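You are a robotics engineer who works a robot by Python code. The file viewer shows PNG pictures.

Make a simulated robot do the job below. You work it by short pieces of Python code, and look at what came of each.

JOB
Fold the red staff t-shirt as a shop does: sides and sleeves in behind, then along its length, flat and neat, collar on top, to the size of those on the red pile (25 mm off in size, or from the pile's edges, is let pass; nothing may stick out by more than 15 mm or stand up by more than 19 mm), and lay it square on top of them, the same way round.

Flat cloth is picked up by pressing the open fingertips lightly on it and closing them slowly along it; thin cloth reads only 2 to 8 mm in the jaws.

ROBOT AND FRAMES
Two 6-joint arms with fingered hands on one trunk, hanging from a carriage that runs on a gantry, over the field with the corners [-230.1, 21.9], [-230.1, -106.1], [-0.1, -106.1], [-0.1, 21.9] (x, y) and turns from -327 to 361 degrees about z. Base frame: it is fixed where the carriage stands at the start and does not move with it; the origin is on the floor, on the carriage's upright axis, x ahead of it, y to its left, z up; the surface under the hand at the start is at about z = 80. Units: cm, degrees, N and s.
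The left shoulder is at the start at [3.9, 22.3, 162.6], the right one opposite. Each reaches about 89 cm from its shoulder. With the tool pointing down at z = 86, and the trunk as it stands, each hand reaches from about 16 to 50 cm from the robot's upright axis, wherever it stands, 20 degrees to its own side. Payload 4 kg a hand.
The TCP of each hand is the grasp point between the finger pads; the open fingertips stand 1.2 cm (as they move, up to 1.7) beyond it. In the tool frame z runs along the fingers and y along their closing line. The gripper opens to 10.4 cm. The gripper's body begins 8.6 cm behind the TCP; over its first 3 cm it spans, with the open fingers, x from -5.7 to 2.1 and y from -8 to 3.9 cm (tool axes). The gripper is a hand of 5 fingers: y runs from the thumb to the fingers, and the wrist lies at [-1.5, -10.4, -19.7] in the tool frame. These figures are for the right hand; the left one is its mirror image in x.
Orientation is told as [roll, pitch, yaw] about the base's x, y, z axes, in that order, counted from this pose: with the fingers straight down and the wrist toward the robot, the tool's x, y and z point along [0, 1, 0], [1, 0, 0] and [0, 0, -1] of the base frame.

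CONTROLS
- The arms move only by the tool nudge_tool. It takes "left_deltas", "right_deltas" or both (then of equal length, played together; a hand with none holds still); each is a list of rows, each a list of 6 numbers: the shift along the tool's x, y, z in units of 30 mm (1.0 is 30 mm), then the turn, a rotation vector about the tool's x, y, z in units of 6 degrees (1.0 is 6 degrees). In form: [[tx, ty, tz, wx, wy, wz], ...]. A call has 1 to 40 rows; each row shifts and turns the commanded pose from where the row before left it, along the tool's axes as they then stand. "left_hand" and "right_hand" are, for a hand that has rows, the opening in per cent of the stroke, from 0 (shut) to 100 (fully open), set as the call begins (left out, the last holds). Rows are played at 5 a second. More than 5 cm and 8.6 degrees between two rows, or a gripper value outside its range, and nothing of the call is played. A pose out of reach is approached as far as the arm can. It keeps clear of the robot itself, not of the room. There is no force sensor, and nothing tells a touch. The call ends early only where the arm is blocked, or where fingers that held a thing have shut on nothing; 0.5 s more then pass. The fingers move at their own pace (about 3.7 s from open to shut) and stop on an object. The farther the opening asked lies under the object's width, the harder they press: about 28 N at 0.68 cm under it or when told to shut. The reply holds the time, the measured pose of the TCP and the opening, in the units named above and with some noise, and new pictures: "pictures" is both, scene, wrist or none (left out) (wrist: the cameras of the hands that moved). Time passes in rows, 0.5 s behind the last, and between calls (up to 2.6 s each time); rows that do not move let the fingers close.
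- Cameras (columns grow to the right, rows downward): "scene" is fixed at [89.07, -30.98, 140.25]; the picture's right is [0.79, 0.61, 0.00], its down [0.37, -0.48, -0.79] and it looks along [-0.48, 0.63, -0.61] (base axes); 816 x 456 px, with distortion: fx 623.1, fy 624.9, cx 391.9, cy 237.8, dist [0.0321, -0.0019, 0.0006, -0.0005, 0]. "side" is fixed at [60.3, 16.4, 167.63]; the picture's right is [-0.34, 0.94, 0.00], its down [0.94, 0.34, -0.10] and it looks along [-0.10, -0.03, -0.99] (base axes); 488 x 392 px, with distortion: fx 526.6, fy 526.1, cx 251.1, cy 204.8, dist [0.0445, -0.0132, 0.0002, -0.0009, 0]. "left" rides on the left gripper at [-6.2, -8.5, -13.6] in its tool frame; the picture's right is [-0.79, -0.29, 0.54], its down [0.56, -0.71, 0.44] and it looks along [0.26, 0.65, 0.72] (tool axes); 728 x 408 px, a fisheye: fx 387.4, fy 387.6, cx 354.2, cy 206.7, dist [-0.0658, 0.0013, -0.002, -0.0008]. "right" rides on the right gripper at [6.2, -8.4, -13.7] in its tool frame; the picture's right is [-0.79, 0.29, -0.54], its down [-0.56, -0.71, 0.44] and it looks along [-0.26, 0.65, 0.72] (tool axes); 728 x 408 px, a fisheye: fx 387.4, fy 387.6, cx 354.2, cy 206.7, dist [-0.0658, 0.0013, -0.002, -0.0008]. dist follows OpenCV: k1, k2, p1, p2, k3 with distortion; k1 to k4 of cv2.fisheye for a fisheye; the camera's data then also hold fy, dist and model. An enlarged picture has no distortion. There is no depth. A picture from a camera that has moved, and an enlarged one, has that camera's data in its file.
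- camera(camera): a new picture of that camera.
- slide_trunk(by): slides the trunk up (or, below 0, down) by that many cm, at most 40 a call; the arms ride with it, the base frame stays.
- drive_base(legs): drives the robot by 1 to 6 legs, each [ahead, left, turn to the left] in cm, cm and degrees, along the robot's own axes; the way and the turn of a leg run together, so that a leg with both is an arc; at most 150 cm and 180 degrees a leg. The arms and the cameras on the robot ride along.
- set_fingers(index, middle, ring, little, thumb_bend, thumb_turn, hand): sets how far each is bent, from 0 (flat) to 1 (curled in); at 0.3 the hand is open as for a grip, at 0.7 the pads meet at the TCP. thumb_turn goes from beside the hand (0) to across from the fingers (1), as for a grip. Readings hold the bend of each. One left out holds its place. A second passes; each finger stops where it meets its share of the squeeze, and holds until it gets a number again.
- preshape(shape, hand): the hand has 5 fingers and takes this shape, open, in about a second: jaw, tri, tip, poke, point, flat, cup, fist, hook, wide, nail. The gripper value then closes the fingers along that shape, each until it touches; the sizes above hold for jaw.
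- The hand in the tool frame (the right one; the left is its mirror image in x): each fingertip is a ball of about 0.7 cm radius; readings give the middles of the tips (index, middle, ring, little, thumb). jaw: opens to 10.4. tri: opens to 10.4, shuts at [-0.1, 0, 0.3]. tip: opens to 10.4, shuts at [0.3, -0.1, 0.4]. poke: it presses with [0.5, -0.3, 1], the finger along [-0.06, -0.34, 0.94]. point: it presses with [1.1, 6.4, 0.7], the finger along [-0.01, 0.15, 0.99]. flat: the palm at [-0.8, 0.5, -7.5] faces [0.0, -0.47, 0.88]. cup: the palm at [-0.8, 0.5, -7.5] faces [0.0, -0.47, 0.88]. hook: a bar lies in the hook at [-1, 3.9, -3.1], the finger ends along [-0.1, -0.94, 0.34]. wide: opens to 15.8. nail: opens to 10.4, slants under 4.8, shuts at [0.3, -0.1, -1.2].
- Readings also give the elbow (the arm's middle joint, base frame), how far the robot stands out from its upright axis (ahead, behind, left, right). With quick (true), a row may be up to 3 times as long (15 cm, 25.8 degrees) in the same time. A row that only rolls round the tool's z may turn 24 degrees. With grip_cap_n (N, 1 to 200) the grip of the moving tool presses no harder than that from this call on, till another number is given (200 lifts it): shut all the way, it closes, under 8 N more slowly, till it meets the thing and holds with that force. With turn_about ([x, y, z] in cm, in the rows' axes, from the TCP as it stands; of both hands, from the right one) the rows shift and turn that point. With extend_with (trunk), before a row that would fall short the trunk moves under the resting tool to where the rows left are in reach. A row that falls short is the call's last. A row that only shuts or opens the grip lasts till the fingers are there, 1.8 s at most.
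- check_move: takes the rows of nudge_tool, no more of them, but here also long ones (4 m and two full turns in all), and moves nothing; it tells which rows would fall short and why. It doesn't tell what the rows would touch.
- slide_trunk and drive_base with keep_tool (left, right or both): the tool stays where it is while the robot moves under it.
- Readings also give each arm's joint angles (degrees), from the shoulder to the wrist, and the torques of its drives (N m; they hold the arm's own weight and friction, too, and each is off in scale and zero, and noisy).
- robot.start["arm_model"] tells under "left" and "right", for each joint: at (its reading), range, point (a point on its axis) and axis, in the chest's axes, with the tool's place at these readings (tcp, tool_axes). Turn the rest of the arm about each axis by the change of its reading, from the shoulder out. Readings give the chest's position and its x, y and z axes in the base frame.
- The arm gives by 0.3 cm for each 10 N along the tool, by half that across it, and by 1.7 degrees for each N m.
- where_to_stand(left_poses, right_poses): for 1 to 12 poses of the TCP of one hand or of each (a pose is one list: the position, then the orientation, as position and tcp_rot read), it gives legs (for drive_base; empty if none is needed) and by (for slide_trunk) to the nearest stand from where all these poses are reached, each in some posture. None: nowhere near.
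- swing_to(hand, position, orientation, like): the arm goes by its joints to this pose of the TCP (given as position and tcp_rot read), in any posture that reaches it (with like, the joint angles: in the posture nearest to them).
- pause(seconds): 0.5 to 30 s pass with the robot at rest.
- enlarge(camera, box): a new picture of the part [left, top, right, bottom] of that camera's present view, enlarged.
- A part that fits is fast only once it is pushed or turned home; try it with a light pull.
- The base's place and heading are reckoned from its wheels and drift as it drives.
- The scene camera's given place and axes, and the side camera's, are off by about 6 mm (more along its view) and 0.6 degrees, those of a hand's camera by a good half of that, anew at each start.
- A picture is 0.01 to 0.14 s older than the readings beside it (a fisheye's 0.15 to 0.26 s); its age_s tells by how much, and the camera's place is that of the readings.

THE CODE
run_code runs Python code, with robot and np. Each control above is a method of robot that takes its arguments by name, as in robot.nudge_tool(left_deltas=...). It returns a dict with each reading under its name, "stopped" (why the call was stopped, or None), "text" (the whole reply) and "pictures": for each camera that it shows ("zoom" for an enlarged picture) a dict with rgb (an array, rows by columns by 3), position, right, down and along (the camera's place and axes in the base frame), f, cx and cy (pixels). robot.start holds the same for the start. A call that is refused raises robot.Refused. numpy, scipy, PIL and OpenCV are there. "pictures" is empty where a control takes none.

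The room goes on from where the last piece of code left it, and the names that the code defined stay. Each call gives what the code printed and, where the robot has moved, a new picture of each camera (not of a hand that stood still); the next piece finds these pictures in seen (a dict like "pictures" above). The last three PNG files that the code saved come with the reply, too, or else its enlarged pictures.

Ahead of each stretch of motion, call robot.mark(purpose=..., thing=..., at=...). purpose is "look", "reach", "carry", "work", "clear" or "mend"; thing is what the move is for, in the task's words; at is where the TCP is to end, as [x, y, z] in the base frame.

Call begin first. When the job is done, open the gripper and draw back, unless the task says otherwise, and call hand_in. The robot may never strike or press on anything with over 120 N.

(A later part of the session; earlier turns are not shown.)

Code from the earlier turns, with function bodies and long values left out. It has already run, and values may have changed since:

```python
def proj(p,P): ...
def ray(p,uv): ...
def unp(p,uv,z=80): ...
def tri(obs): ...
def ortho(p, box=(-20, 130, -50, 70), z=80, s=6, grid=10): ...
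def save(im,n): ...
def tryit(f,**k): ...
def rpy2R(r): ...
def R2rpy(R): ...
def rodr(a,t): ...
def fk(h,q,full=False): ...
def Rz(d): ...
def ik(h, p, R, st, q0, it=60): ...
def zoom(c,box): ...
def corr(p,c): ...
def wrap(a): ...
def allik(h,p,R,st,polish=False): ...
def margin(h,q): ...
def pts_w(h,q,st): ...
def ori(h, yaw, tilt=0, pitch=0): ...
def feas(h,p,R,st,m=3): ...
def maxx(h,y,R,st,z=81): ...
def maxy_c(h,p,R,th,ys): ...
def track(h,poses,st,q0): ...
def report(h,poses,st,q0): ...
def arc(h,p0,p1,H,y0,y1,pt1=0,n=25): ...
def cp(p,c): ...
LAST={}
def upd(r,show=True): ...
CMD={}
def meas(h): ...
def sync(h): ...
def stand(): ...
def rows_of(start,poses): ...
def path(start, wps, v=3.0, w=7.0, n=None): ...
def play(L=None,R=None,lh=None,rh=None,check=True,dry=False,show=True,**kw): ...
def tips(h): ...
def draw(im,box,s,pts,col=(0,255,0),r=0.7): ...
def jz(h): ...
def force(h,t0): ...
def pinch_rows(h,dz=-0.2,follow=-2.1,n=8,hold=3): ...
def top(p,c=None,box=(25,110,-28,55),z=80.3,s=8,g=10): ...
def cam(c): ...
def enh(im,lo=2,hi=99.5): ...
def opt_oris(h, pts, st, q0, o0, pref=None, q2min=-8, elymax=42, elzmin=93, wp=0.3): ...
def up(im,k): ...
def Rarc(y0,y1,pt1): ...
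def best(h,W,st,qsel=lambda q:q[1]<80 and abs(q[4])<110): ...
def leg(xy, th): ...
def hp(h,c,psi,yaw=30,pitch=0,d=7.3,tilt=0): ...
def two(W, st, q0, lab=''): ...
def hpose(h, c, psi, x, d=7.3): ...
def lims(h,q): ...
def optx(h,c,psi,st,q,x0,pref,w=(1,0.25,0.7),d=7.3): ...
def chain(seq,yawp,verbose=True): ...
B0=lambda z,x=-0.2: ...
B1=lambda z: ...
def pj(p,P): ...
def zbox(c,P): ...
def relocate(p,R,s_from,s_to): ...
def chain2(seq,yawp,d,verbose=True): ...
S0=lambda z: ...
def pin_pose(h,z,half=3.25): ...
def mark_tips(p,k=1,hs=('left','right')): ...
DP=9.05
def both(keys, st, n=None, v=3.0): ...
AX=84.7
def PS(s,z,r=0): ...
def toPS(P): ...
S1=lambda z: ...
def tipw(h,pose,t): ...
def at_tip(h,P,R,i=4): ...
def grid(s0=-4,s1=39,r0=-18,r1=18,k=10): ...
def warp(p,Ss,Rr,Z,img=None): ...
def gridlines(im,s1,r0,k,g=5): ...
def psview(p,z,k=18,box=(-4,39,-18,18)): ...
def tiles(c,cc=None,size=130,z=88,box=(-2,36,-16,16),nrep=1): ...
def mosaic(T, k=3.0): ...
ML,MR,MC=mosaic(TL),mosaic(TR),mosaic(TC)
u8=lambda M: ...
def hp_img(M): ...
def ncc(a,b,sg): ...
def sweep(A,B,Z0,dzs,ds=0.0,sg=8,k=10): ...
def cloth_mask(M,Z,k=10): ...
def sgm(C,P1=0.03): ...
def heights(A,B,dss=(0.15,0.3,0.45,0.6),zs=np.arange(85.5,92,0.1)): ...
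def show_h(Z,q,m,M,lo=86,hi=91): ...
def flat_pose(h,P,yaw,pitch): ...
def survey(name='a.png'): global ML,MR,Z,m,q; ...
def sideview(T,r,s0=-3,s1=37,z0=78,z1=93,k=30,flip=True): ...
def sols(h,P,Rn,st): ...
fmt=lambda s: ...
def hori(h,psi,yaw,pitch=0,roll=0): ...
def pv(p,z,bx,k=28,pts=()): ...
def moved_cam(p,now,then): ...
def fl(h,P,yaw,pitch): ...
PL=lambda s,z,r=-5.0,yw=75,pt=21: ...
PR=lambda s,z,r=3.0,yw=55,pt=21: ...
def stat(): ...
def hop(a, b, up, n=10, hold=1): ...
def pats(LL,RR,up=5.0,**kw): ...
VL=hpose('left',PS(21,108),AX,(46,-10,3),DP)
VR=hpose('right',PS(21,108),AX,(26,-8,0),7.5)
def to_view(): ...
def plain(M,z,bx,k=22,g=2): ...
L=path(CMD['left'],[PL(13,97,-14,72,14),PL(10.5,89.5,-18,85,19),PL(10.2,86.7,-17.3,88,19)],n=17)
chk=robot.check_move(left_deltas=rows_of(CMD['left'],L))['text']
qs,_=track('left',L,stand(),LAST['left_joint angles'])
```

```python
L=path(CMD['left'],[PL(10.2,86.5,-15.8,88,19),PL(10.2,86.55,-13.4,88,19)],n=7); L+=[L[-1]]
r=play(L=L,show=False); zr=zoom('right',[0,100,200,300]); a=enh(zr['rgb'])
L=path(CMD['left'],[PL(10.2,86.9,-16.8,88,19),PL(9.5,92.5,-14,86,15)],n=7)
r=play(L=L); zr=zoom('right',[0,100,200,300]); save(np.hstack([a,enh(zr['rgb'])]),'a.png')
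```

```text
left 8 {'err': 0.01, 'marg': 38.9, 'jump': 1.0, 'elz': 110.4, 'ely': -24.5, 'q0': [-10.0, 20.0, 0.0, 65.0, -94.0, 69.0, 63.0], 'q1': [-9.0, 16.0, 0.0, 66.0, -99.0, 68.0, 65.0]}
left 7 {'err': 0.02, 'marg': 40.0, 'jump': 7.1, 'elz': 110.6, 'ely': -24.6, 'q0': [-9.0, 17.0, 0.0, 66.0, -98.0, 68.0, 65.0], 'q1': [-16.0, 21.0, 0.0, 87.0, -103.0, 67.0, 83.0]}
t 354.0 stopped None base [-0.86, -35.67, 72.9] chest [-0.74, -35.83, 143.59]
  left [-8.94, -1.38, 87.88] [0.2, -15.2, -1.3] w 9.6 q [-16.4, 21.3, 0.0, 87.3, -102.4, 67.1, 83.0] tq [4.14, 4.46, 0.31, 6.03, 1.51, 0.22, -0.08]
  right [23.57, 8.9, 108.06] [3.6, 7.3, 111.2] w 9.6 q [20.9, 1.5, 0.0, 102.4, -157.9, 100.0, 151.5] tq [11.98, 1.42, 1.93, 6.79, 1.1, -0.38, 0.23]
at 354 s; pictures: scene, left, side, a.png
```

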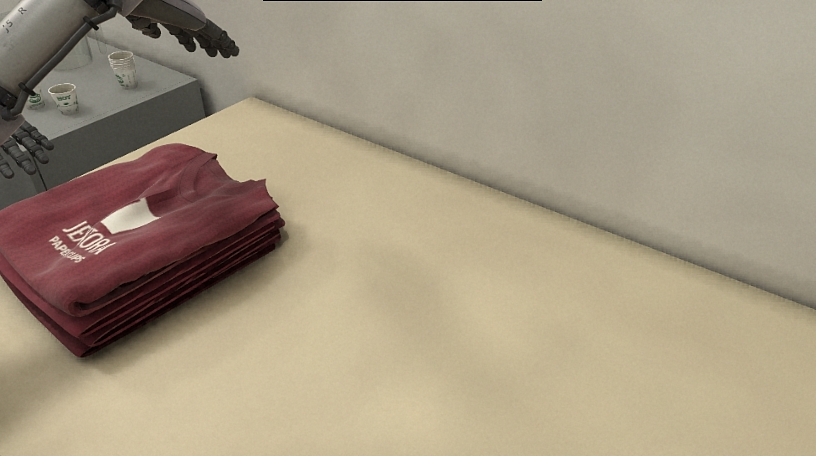

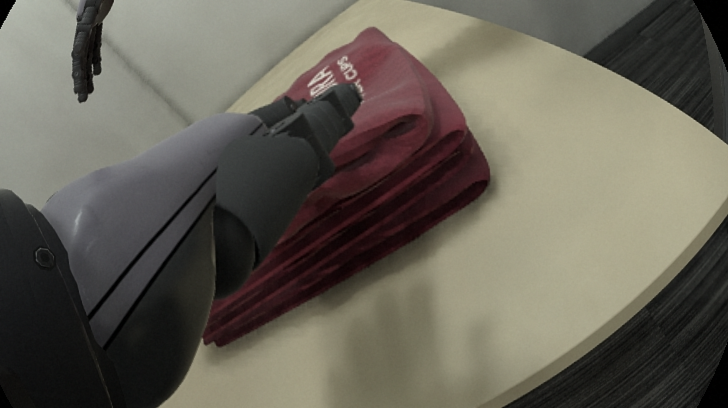

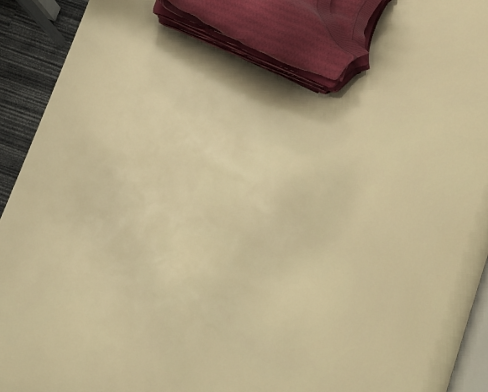

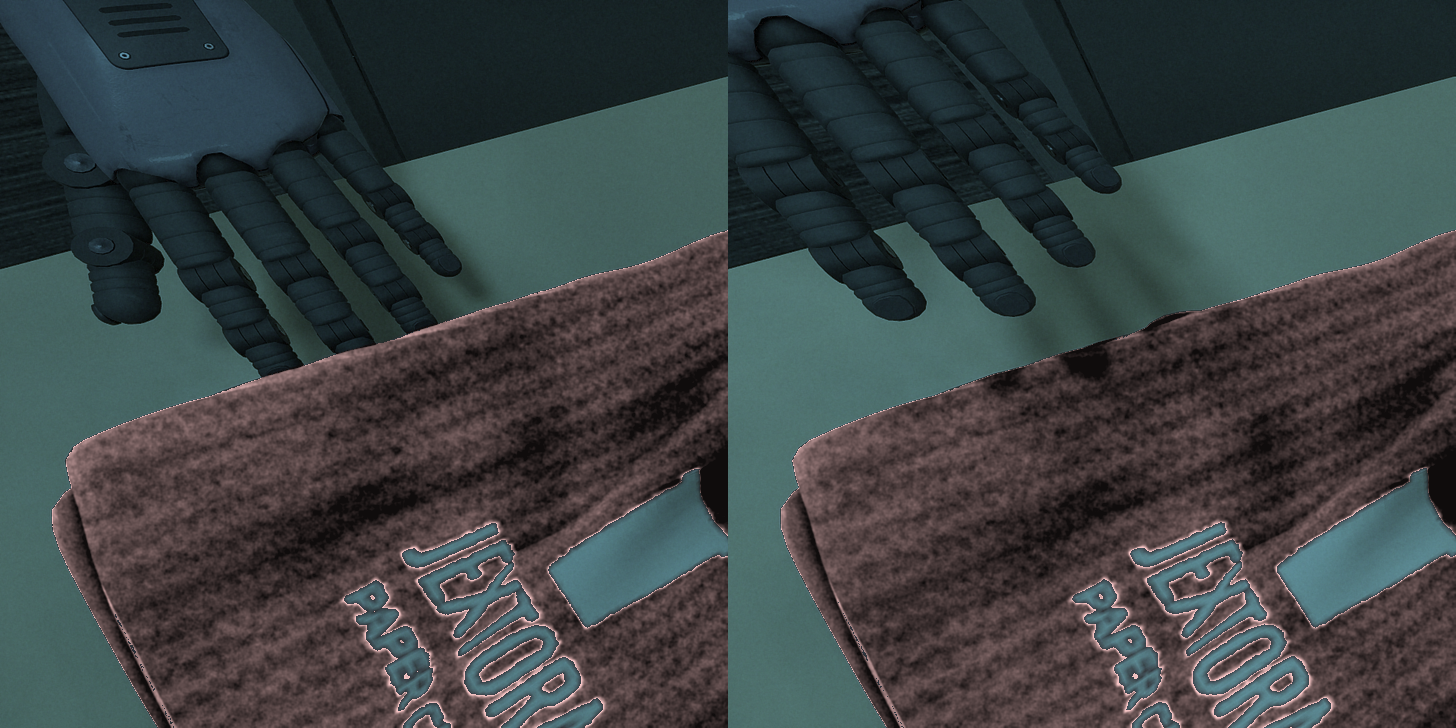

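```python
robot.mark(purpose='work',thing="press the folded red t-shirt's ridges flat",at=[float(v) for v in PR(14.5,86.5,-1.5,55,14)[0]])
L=path(CMD['left'],[PL(5.8,91.5,-10,86,14)],n=14); R=path(CMD['right'],[PR(7,96,7.5,60,12),PR(4.5,91.5,7,70,14)],n=14)
L+=path(L[-1],[PL(5.8,86.5,-10,86,14)],n=5); R+=path(R[-1],[PR(4.5,86.5,7,70,14)],n=5); L+=[L[-1]]; R+=[R[-1]]
chk=robot.check_move(left_deltas=rows_of(CMD['left'],L),right_deltas=rows_of(CMD['right'],R))['text']; print(chk[:100])
if chk.startswith('every row'):
    play(L=L,R=R,show=False); stat()
    pats([PL(11.2,86.5,-10,86,14),PL(16.6,86.5,-10,86,14),PL(21.8,86.5,-10,84,14)],[PR(9.8,86.5,6.8,70,14),PR(15,86.5,6.8,68,14),PR(23,86.4,7,58,14)],up=4.2)
```

```text
every row is in reach
left fingertips at the last pose, as now bent (base frame): [[3.4, -7.1, 86.8]
left 20 {'err': 0.01, 'marg': 35.2, 'jump': 3.8, 'elz': 110.7, 'ely': -27.7, 'q0': [-16.0, 21.0, 0.0, 87.0, -103.0, 67.0, 83.0], 'q1': [-18.0, 12.0, 0.0, 80.0, -109.0, 63.0, 75.0]}
right 20 {'err': 0.01, 'marg': 8.1, 'jump': 9.4, 'elz': 111.1, 'ely': -25.5, 'q0': [19.0, 3.0, 0.0, 104.0, -156.0, 99.0, 151.0], 'q1': [-8.0, 22.0, 0.0, 67.0, -101.0, 73.0, 66.0]}
left F 8.2 [[3.3, -11.1, 87.5], [5.8, -10.1, 87.4], [8.3, -11.2, 87.5], [10.5, -14.1, 87.5], [0.3, -15.2, 88.4]] [0.06 0.09 0.39]
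right F 9.8 [[1.7, 7.3, 87.6], [4.5, 7.0, 87.6], [6.5, 8.8, 87.7], [7.9, 12.1, 87.9], [-2.3, 10.5, 88.5]] [0.01 0.07 0.43]
33 every row is in reach
left fingertips at the last pose, as now bent (base frame): [[5.0, 8.8, 86.9], [6.2, 11.3, 86.8], [5.1, 13.8, 86.9], [2.4, 16.2, 87.1], [0.6, 6.1, 88.1]]
right fingertips at the 
left 33 {'err': 0.02, 'marg': 35.5, 'jump': 4.4, 'elz': 110.0, 'ely': -16.2, 'q0': [-18.0, 13.0, 0.0, 82.0, -109.0, 64.0, 77.0], 'q1': [7.0, 13.0, 0.0, 55.0, -109.0, 66.0, 73.0]}
right 33 {'err': 0.02, 'marg': 32.7, 'jump': 4.1, 'elz': 111.1, 'ely': -29.5, 'q0': [-9.0, 22.0, 0.0, 69.0, -101.0, 73.0, 67.0], 'q1': [15.0, 13.0, 0.0, 43.0, -108.0, 65.0, 71.0]}
None
left F 5.0 [[19.2, -11.1, 87.6], [21.7, -10.2, 87.5], [24.1, -11.3, 87.4], [26.3, -14.3, 87.6], [16.1, -15.1, 88.5]] [0.01 0.11 0.46]
right F 7.1 [[20.3, 6.7, 87.5], [23.1, 7.0, 87.3], [24.6, 9.3, 87.5], [25.3, 12.7, 87.8], [15.7, 9.0, 88.4]] [-0.01  0.09  0.5 ]
at 367 s; pictures: scene, right, left, side
```

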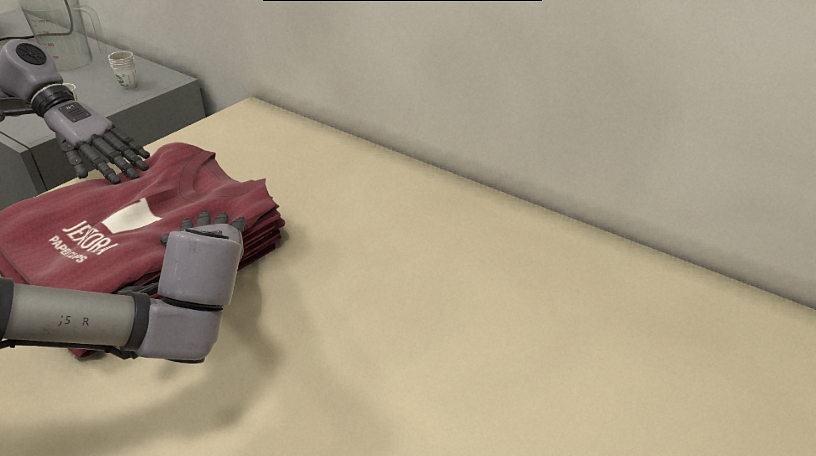

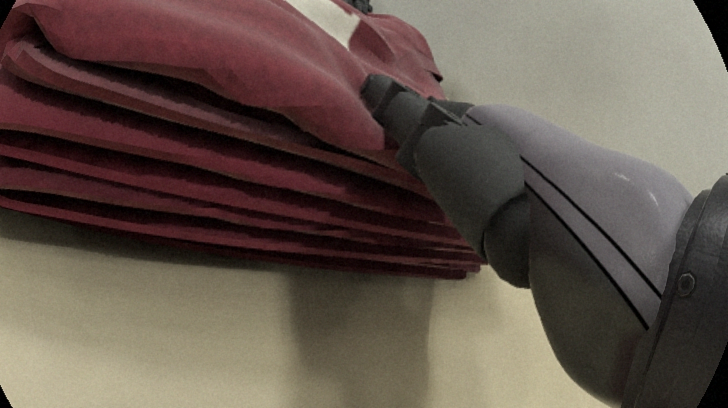

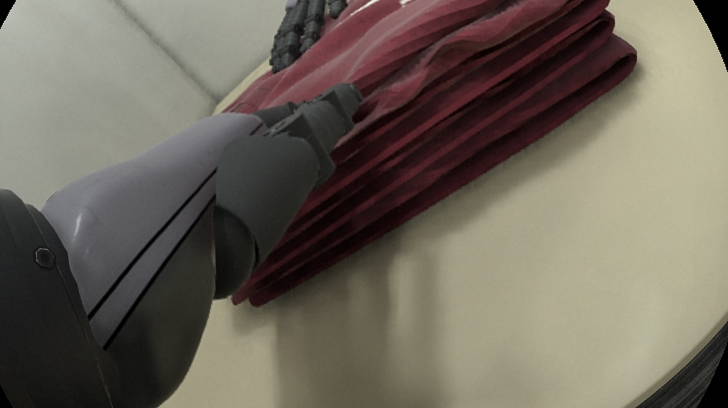

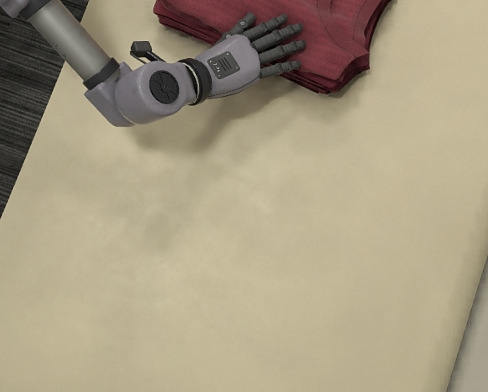

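```python
pats([PL(27,86.4,-9.7,78,14),PL(30.3,86.3,-9.8,72,14)],[PR(20.3,86.4,-2.2,55,14),PR(14.8,86.5,-1.7,55,14)],up=4.2)
if to_view():
    survey(); zc=zoom('scene',[0,110,310,370]); save(enh(zc['rgb']),'b.png')
    save(np.hstack([plain(ML,87,(-3,38,-19,-5)),plain(MR,87,(-3,38,-19,-5)),plain(ML,87,(-3,38,5,17)),plain(MR,87,(-3,38,5,17))]),'c.png')
```

```text
22 every row is in reach
left fingertips at the last pose, as now bent (base frame): [[6.5, 17.0, 86.6], [7.0, 19.7, 86.4], [5.6, 21.9, 86.6], [2.4, 23.7, 86.9], [2.8, 13.5, 87.9]]
right fingertips at th
left 22 {'err': 0.01, 'marg': 33.8, 'jump': 4.0, 'elz': 110.6, 'ely': -12.6, 'q0': [7.0, 13.0, 0.0, 56.0, -109.0, 67.0, 75.0], 'q1': [15.0, 11.0, 0.0, 45.0, -107.0, 56.0, 77.0]}
right 22 {'err': 0.02, 'marg': 28.0, 'jump': 6.2, 'elz': 109.4, 'ely': -30.0, 'q0': [15.0, 13.0, 0.0, 46.0, -108.0, 65.0, 73.0], 'q1': [-6.0, 8.0, 0.0, 71.0, -114.0, 59.0, 82.0]}
None
left F 4.9 [[27.6, -10.1, 87.4], [30.3, -9.9, 87.3], [32.3, -11.6, 87.0], [33.9, -14.8, 87.4], [23.8, -13.4, 88.3]] [0.11 0.11 0.49]
right F 3.7 [[12.1, -2.2, 87.2], [14.8, -1.8, 87.0], [16.3, 0.5, 87.2], [16.8, 4.0, 87.6], [7.5, 0.0, 88.2]] [0.03 0.02 0.27]
every row is in reach
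left fingertips at the last pose, as now bent (base frame): [[15.4, 15.7, 110.
left 14 {'err': 0.02, 'marg': 5.4, 'jump': 9.3, 'elz': 110.8, 'ely': -12.9, 'q0': [14.0, 11.0, 0.0, 47.0, -108.0, 57.0, 79.0], 'q1': [15.0, -3.0, 0.0, 108.0, -159.0, 100.0, 157.0]}
right 14 {'err': 0.0, 'marg': 5.6, 'jump': 9.0, 'elz': 109.4, 'ely': -24.3, 'q0': [-6.0, 8.0, 0.0, 73.0, -115.0, 60.0, 84.0], 'q1': [21.0, 1.0, 0.0, 102.0, -158.0, 100.0, 151.0]}
pct 5,25,50,75,95,99 [85.85 86.9  87.48 88.01 88.66 89.02] 764.1
at 377 s; pictures: scene, right, left, side, a.png, b.png, c.png
```

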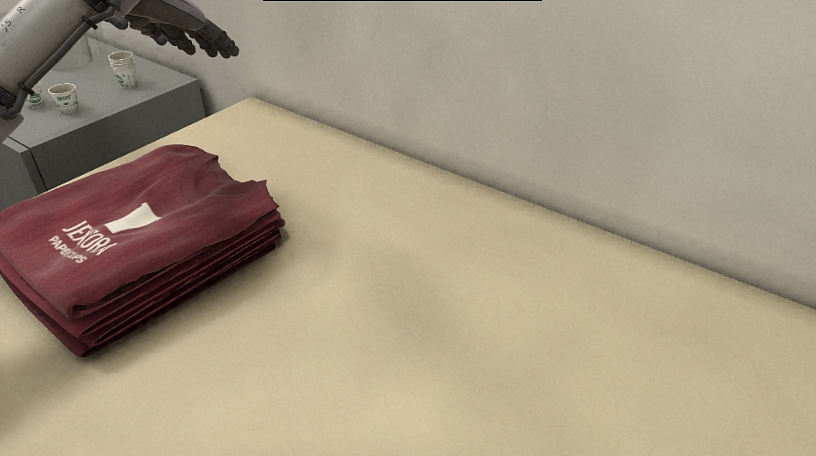

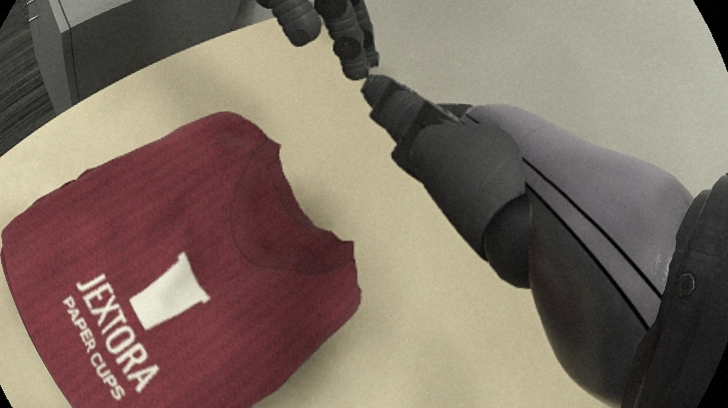

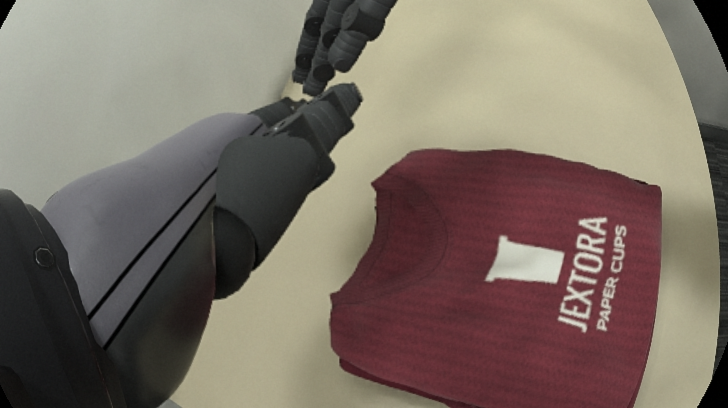

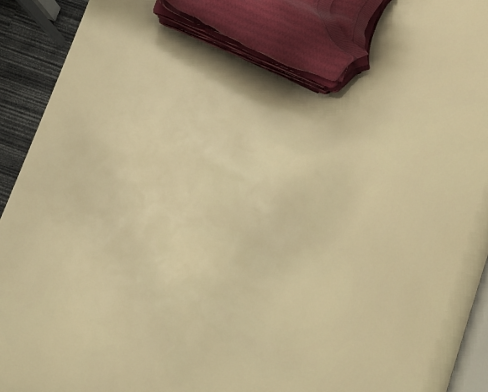

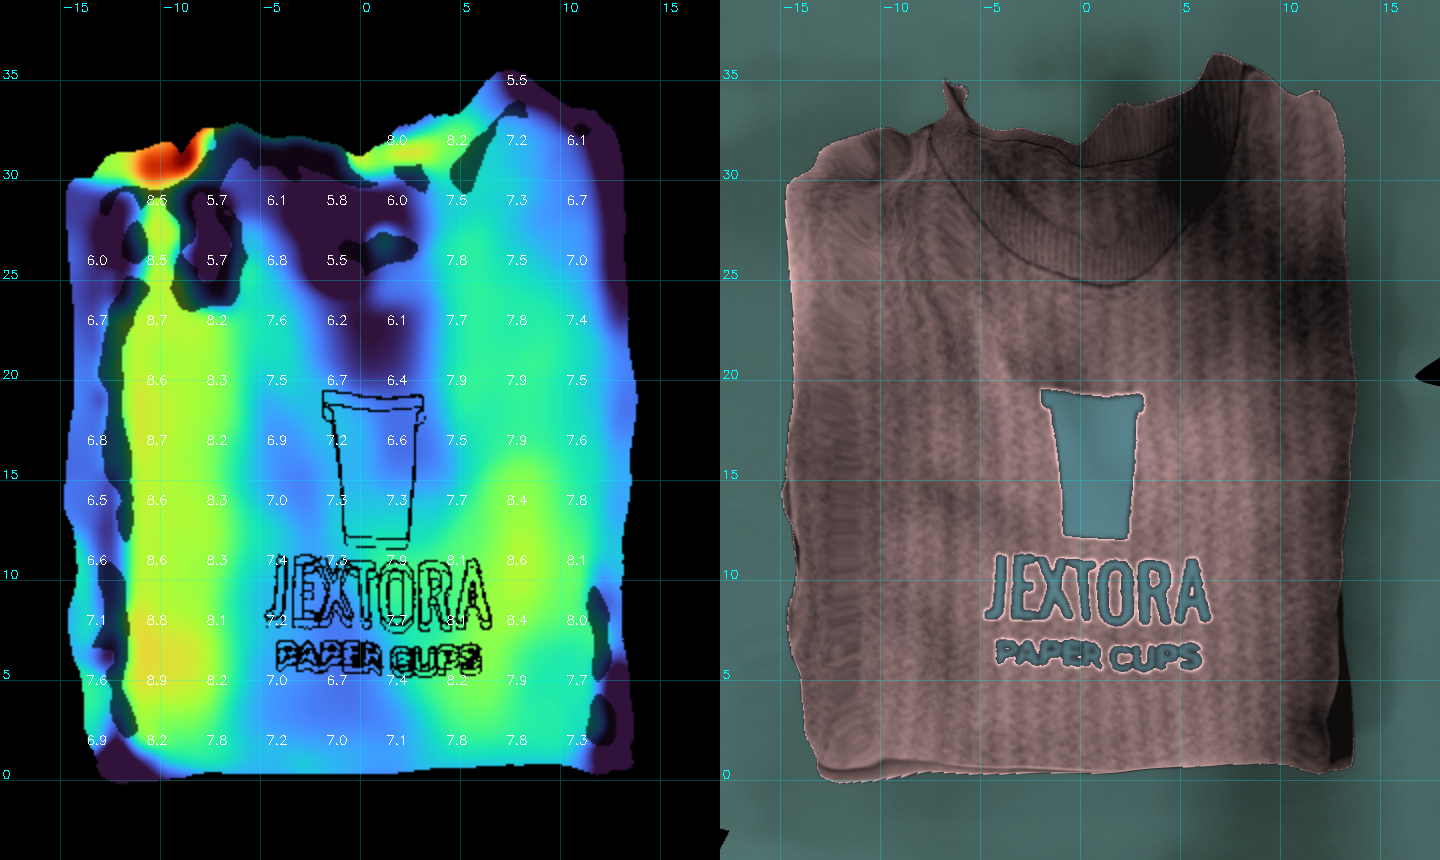

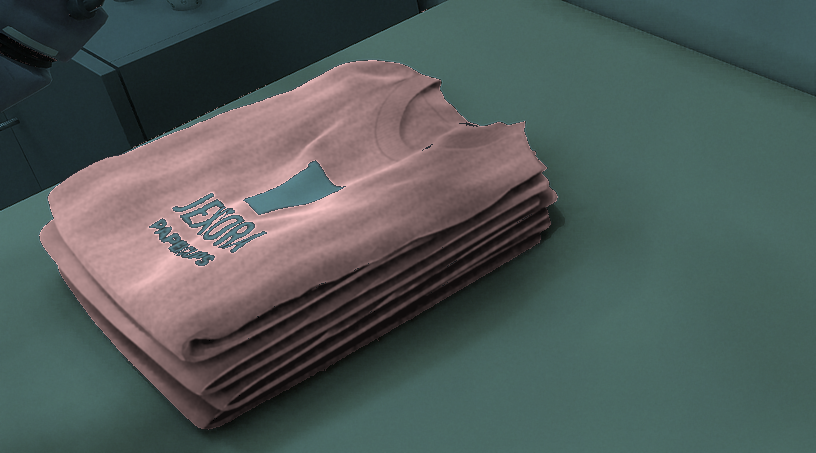

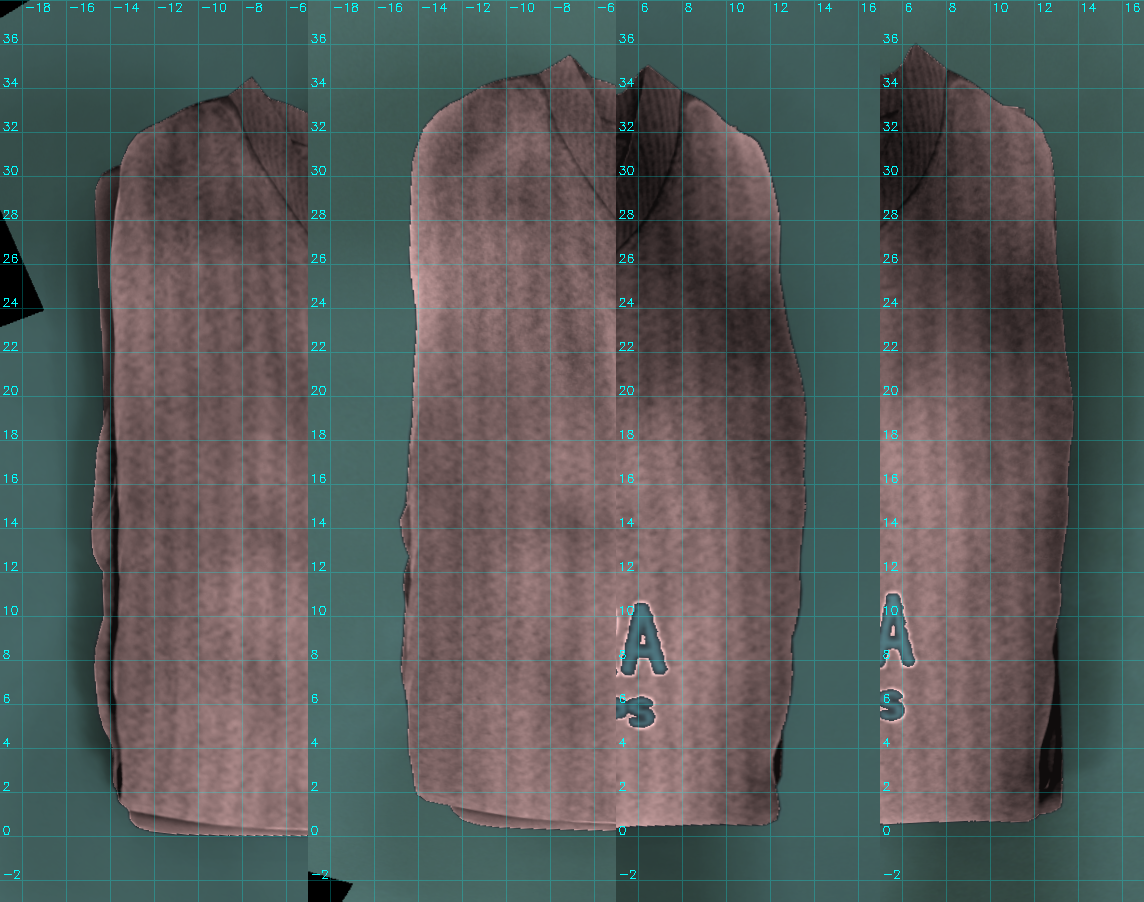

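```python
from PIL import Image
a=robot.camera(camera='scene'); b=robot.camera(camera='side')
Image.fromarray(a['pictures']['scene']['rgb']).save('/tmp/sc.png')
Image.fromarray(b['pictures']['side']['rgb']).resize((976,784)).save('/tmp/sd.png')
print(a['text'])
try:
    stat()
except Exception as e: print(e)
```

```text
taken
left F -6.5 [[27.0, -1.3, 110.0], [29.3, -2.3, 109.0], [30.5, -4.6, 109.2], [30.7, -8.1, 109.9], [22.8, -2.3, 113.0]] [-0.04 -0.02  0.22]
right F -6.8 [[28.9, 2.0, 109.0], [31.1, 3.8, 108.5], [31.6, 6.4, 109.0], [30.7, 9.6, 110.3], [24.9, 1.5, 112.2]] [ 0.01 -0.07  0.07]
at 377 s; pictures: sc.png, sd.png
```

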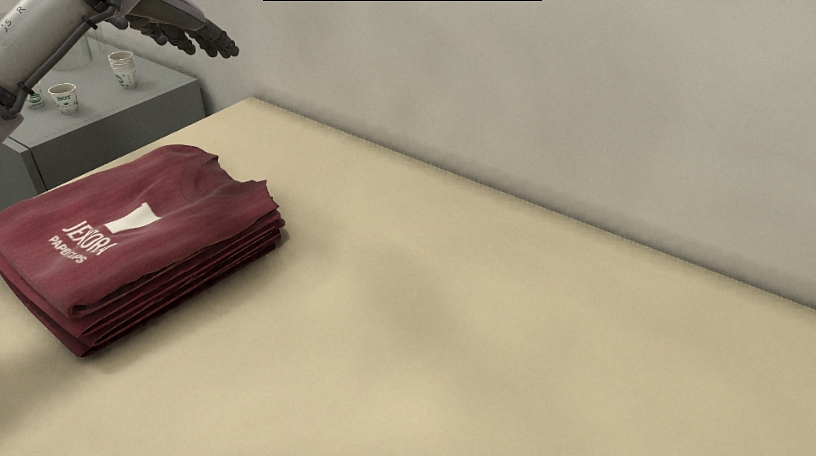

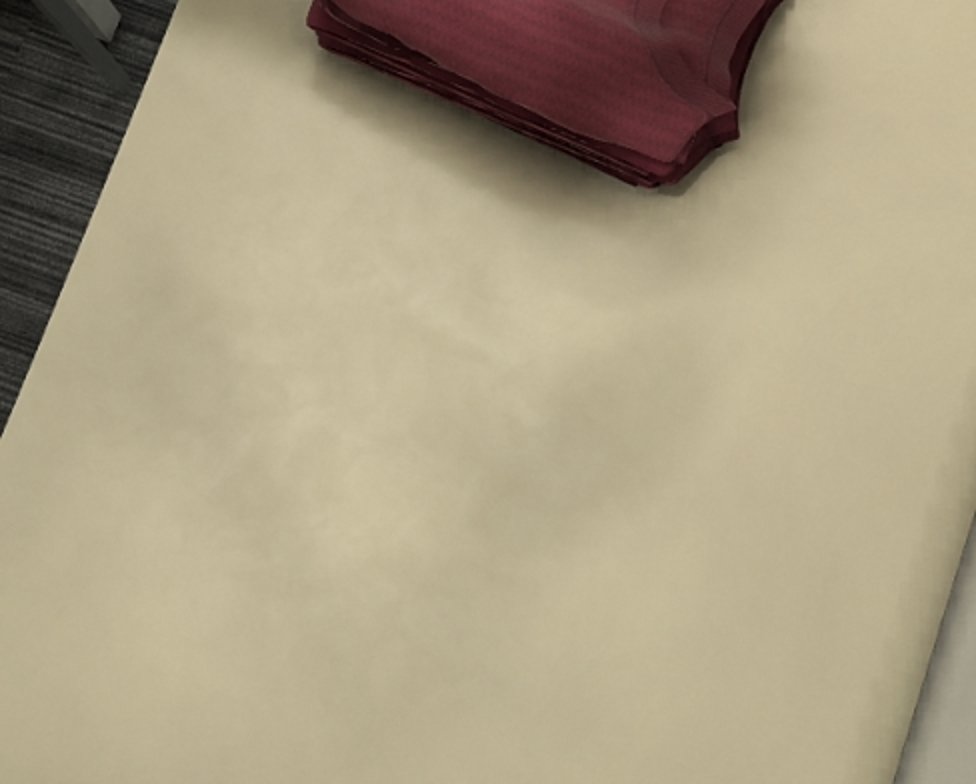

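```python
z=robot.enlarge(camera='scene',box=[0,120,320,370])
Image.fromarray(z['pictures']['zoom']['rgb']).save('/tmp/z1.png')
l=robot.camera(camera='left'); r=robot.camera(camera='right')
Image.fromarray(l['pictures']['left']['rgb']).resize((1456,816)).save('/tmp/l.png')
Image.fromarray(r['pictures']['right']['rgb']).resize((1456,816)).save('/tmp/r.png')
print(LAST.keys() if isinstance(LAST,dict) else type(LAST))
print(LAST.get('text') if isinstance(LAST,dict) else '')
```

```text
dict_keys(['stopped', 'time', 'left_position', 'left_tcp_rot', 'left_grip_width', 'left_shape', 'left_bend', 'left_fingertips', 'left_joint angles', 'left_joint torques', 'left_elbow', 'right_position', 'right_tcp_rot', 'right_grip_width', 'right_shape', 'right_bend', 'right_fingertips', 'right_joint angles', 'right_joint torques', 'right_elbow', 'trunk travel left (down, up)', 'robot x, y, heading', 'stands out', 'chest position', 'chest axes', "left joints allow a turn about the tool's z of", "right joints allow a turn about the tool's z of", 'cut short'])
None
at 377 s; pictures: z1.png, l.png, r.png
```

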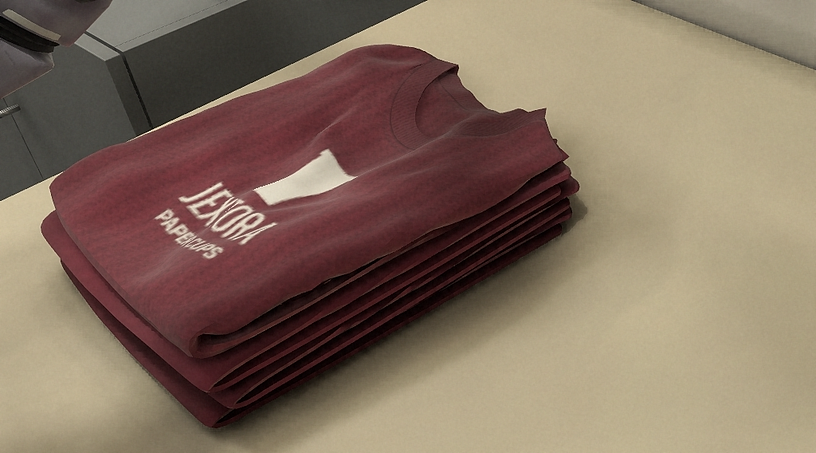

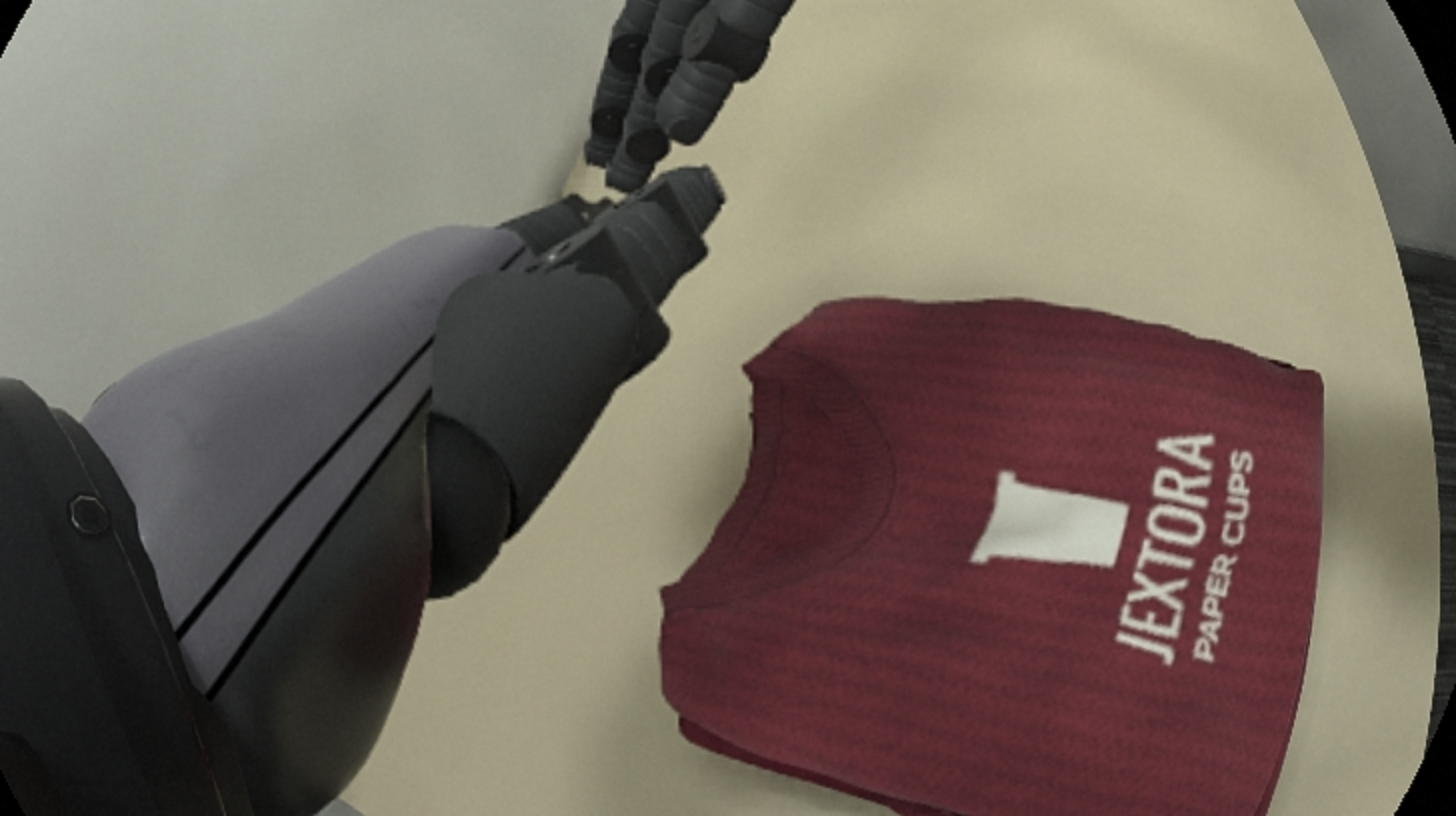

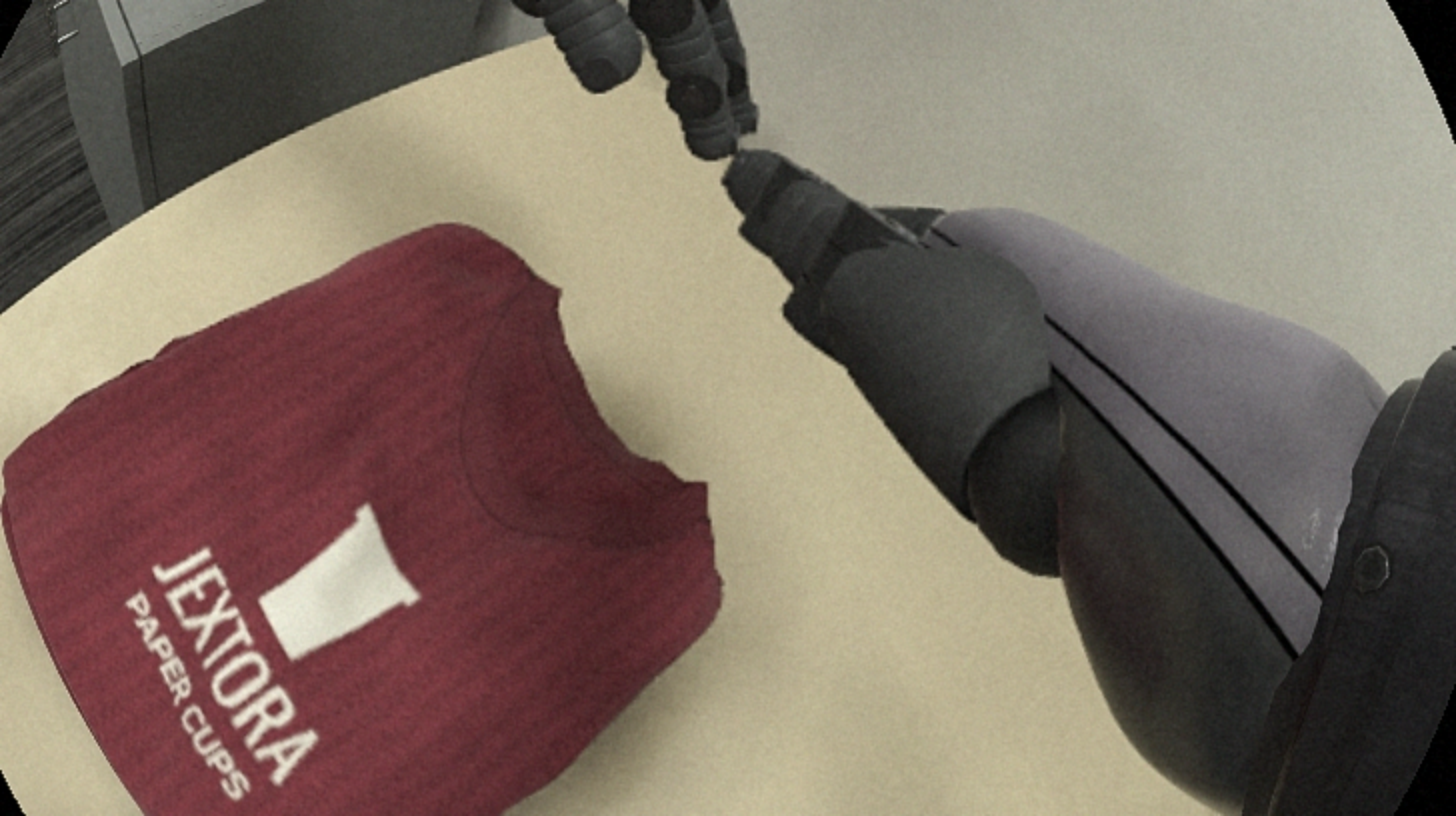

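```python
def straight(h,dW,n):
    p,R=CMD[h]
    d=R.T@np.asarray(dW,float)/3.0/n
    return [[float(d[0]),float(d[1]),float(d[2]),0,0,0] for _ in range(n)]
o=np.array(PS(21,108,0)); es=np.array(PS(22,108,0))-o; er=np.array(PS(21,108,1))-o
dL=-6*es-5*er+np.array([0,0,9.]); dR=-6*es+5*er+np.array([0,0,9.])
Lr=straight('left',dL,5); Rr=straight('right',dR,5)
c=robot.check_move(left_deltas=Lr,right_deltas=Rr)
print(c['text'])
print(CMD['left'][0]+dL, CMD['right'][0]+dR)
```

```text
left hand would fall short: row 5 (row 5: joint 5 at its end (1 is at the shoulder); short by 0.8 cm and 0.0 degrees; the last pose is in reach with the trunk moved by 5.0 cm; with extend_with the robot looks for a place from which the rows are in reach)
left fingertips at the last pose, as now bent (base frame): [[9.8, 10.1, 119.0], [9.1, 12.6, 118.0], [6.8, 14.0, 118.1], [3.4, 14.6, 118.8], [8.3, 6.1, 122.0]]
right fingertips at the last pose, as now bent (base frame): [[23.2, 11.0, 118.0], [25.2, 12.9, 117.5], [27.8, 13.1, 118.0], [30.9, 12.0, 119.3], [22.3, 7.0, 121.2]]
[  1.4956268    4.98367723 117.        ] [ 27.93211754   2.53123813 117.        ]
at 377 s; pictures: scene, side
```

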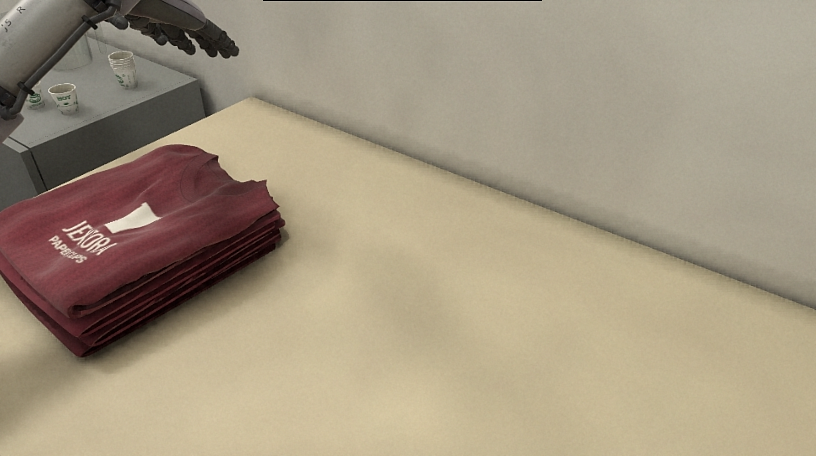

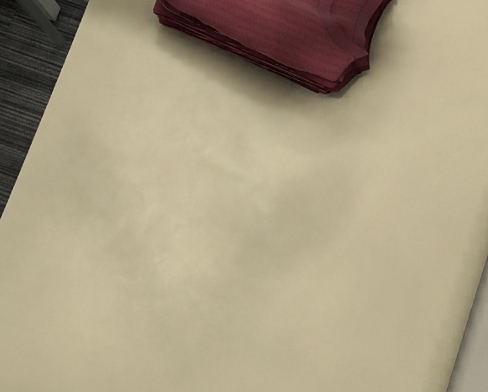

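```python
dL=-4*es-4*er+np.array([0,0,6.]); dR=-4*es+4*er+np.array([0,0,6.])
Lr=straight('left',dL,4); Rr=straight('right',dR,4)
c=robot.check_move(left_deltas=Lr,right_deltas=Rr)
print(c['text'])
if 'fall short' not in c['text']:
    robot.mark(purpose='clear',thing='red staff t-shirt',at=[float(x) for x in CMD['right'][0]+dR])
    r=robot.nudge_tool(left_deltas=Lr,right_deltas=Rr,left_hand=100,right_hand=100)
    print(r['text'])
```

```text
every row is in reach
left fingertips at the last pose, as now bent (base frame): [[11.0, 12.0, 116.0], [10.3, 14.5, 115.0], [8.0, 15.9, 115.1], [4.6, 16.5, 115.8], [9.5, 8.0, 119.0]]
right fingertips at the last pose, as now bent (base frame): [[22.4, 13.0, 115.0], [24.3, 15.0, 114.5], [27.0, 15.2, 115.0], [30.0, 14.1, 116.3], [21.4, 9.1, 118.2]]
time: 378.6
left_position: [2.63, 6.84, 114.15]
left_tcp_rot: [-9.2, 4.6, 38.3]
left_grip_width: 0.0
left_shape: flat
left_bend: [0.0, 0.0, 0.0, 0.02, 0.32, 0.01]
left_fingertips: [[-1.5, 9.6, -2.43], [1.05, 10.59, -1.9], [3.46, 9.68, -2.43], [5.91, 7.28, -3.29], [-4.13, 5.76, -4.64]]
left_joint angles: [16.2, 3.6, 0.0, 121.9, -149.9, 111.1, 166.2]
left_joint torques: [12.04, -0.86, 0.3, 5.0, 0.79, -0.55, -0.12]
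left_elbow: [-19.4, -12.9, 111.5]
right_position: [27.18, 4.48, 114.07]
right_tcp_rot: [3.4, 7.2, 110.9]
right_grip_width: 0.0
right_shape: flat
right_bend: [0.01, 0.0, 0.0, 0.0, 0.7, 0.0]
right_fingertips: [[1.55, 9.38, -2.05], [-1.05, 10.6, -1.85], [-3.52, 9.85, -2.46], [-5.93, 7.53, -3.64], [3.99, 5.65, -4.66]]
right_joint angles: [23.3, 12.1, 0.0, 111.8, -145.9, 108.8, 159.8]
right_joint torques: [11.48, 4.55, 1.75, 5.26, 0.96, -0.38, 0.26]
right_elbow: [33.3, -25.2, 113.9]
left joints allow a turn about the tool's z of: [40.0, -10.0]
right joints allow a turn about the tool's z of: [20.0, -40.0]
trunk travel left (down, up): [-60.9, 19.1]
robot x, y, heading: [-0.86, -35.67, 72.9]
stands out: [58.0, 9.0, 29.0, 35.0]
chest position: [-0.75, -35.82, 143.59]
chest axes: [[0.2909, 0.9568, 0.0001], [-0.9568, 0.2909, 0.0], [0.0, -0.0001, 1.0]]
at 379 s; pictures: scene, right, left, side
```

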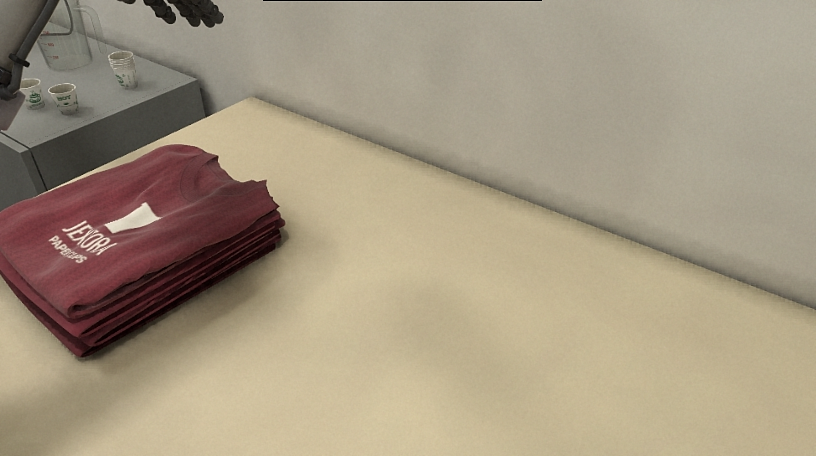

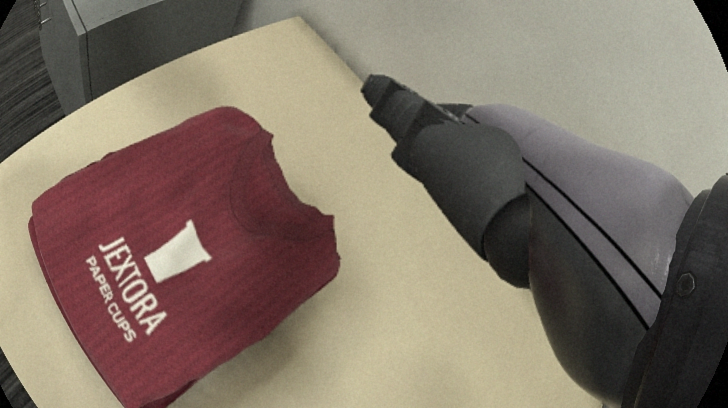

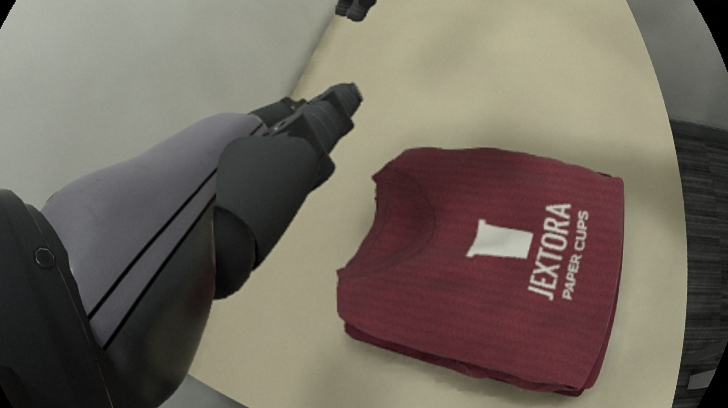

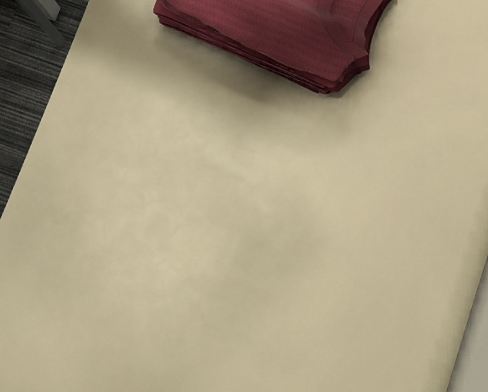

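```python
robot.mark(purpose='clear',thing='red staff t-shirt',at=[27.2,4.5,114.1])
for h in ('left','right'):
    r=robot.preshape(shape='jaw',hand=h)
print(r['stopped'], r['left_grip_width'], r['right_grip_width'], r['left_position'], r['right_position'])
```

```text
None 10.14 9.79 [2.66, 6.85, 114.11] [27.16, 4.47, 114.02]
at 381 s; pictures: scene, right, left, side
```

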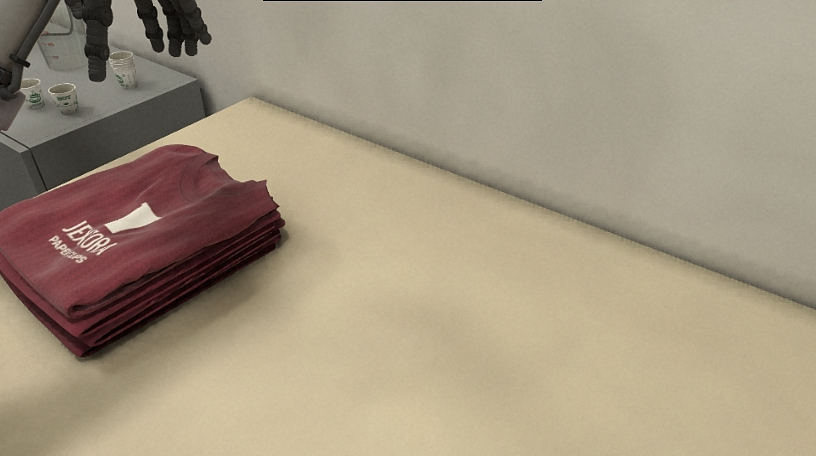

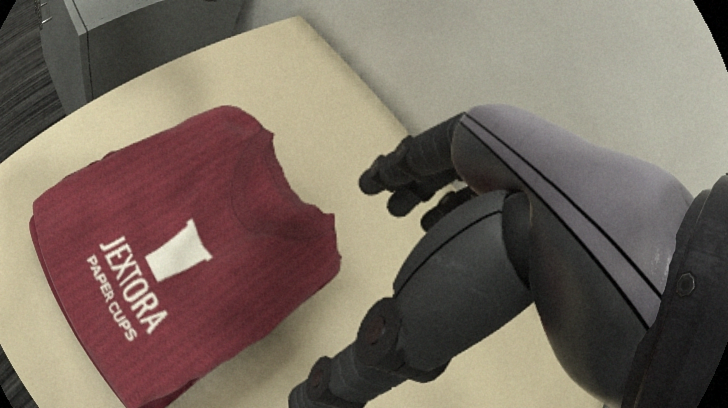

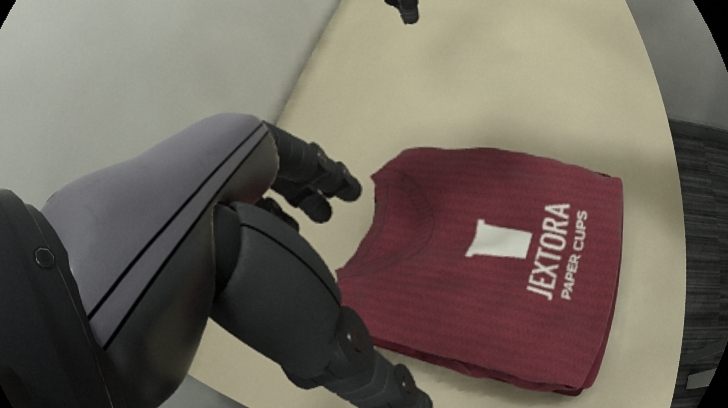

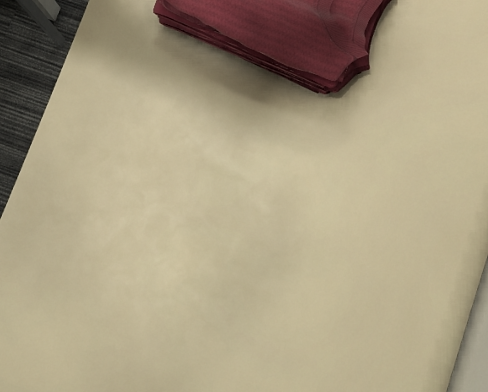

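Request:
hand_in()

```text
Handed in.
```

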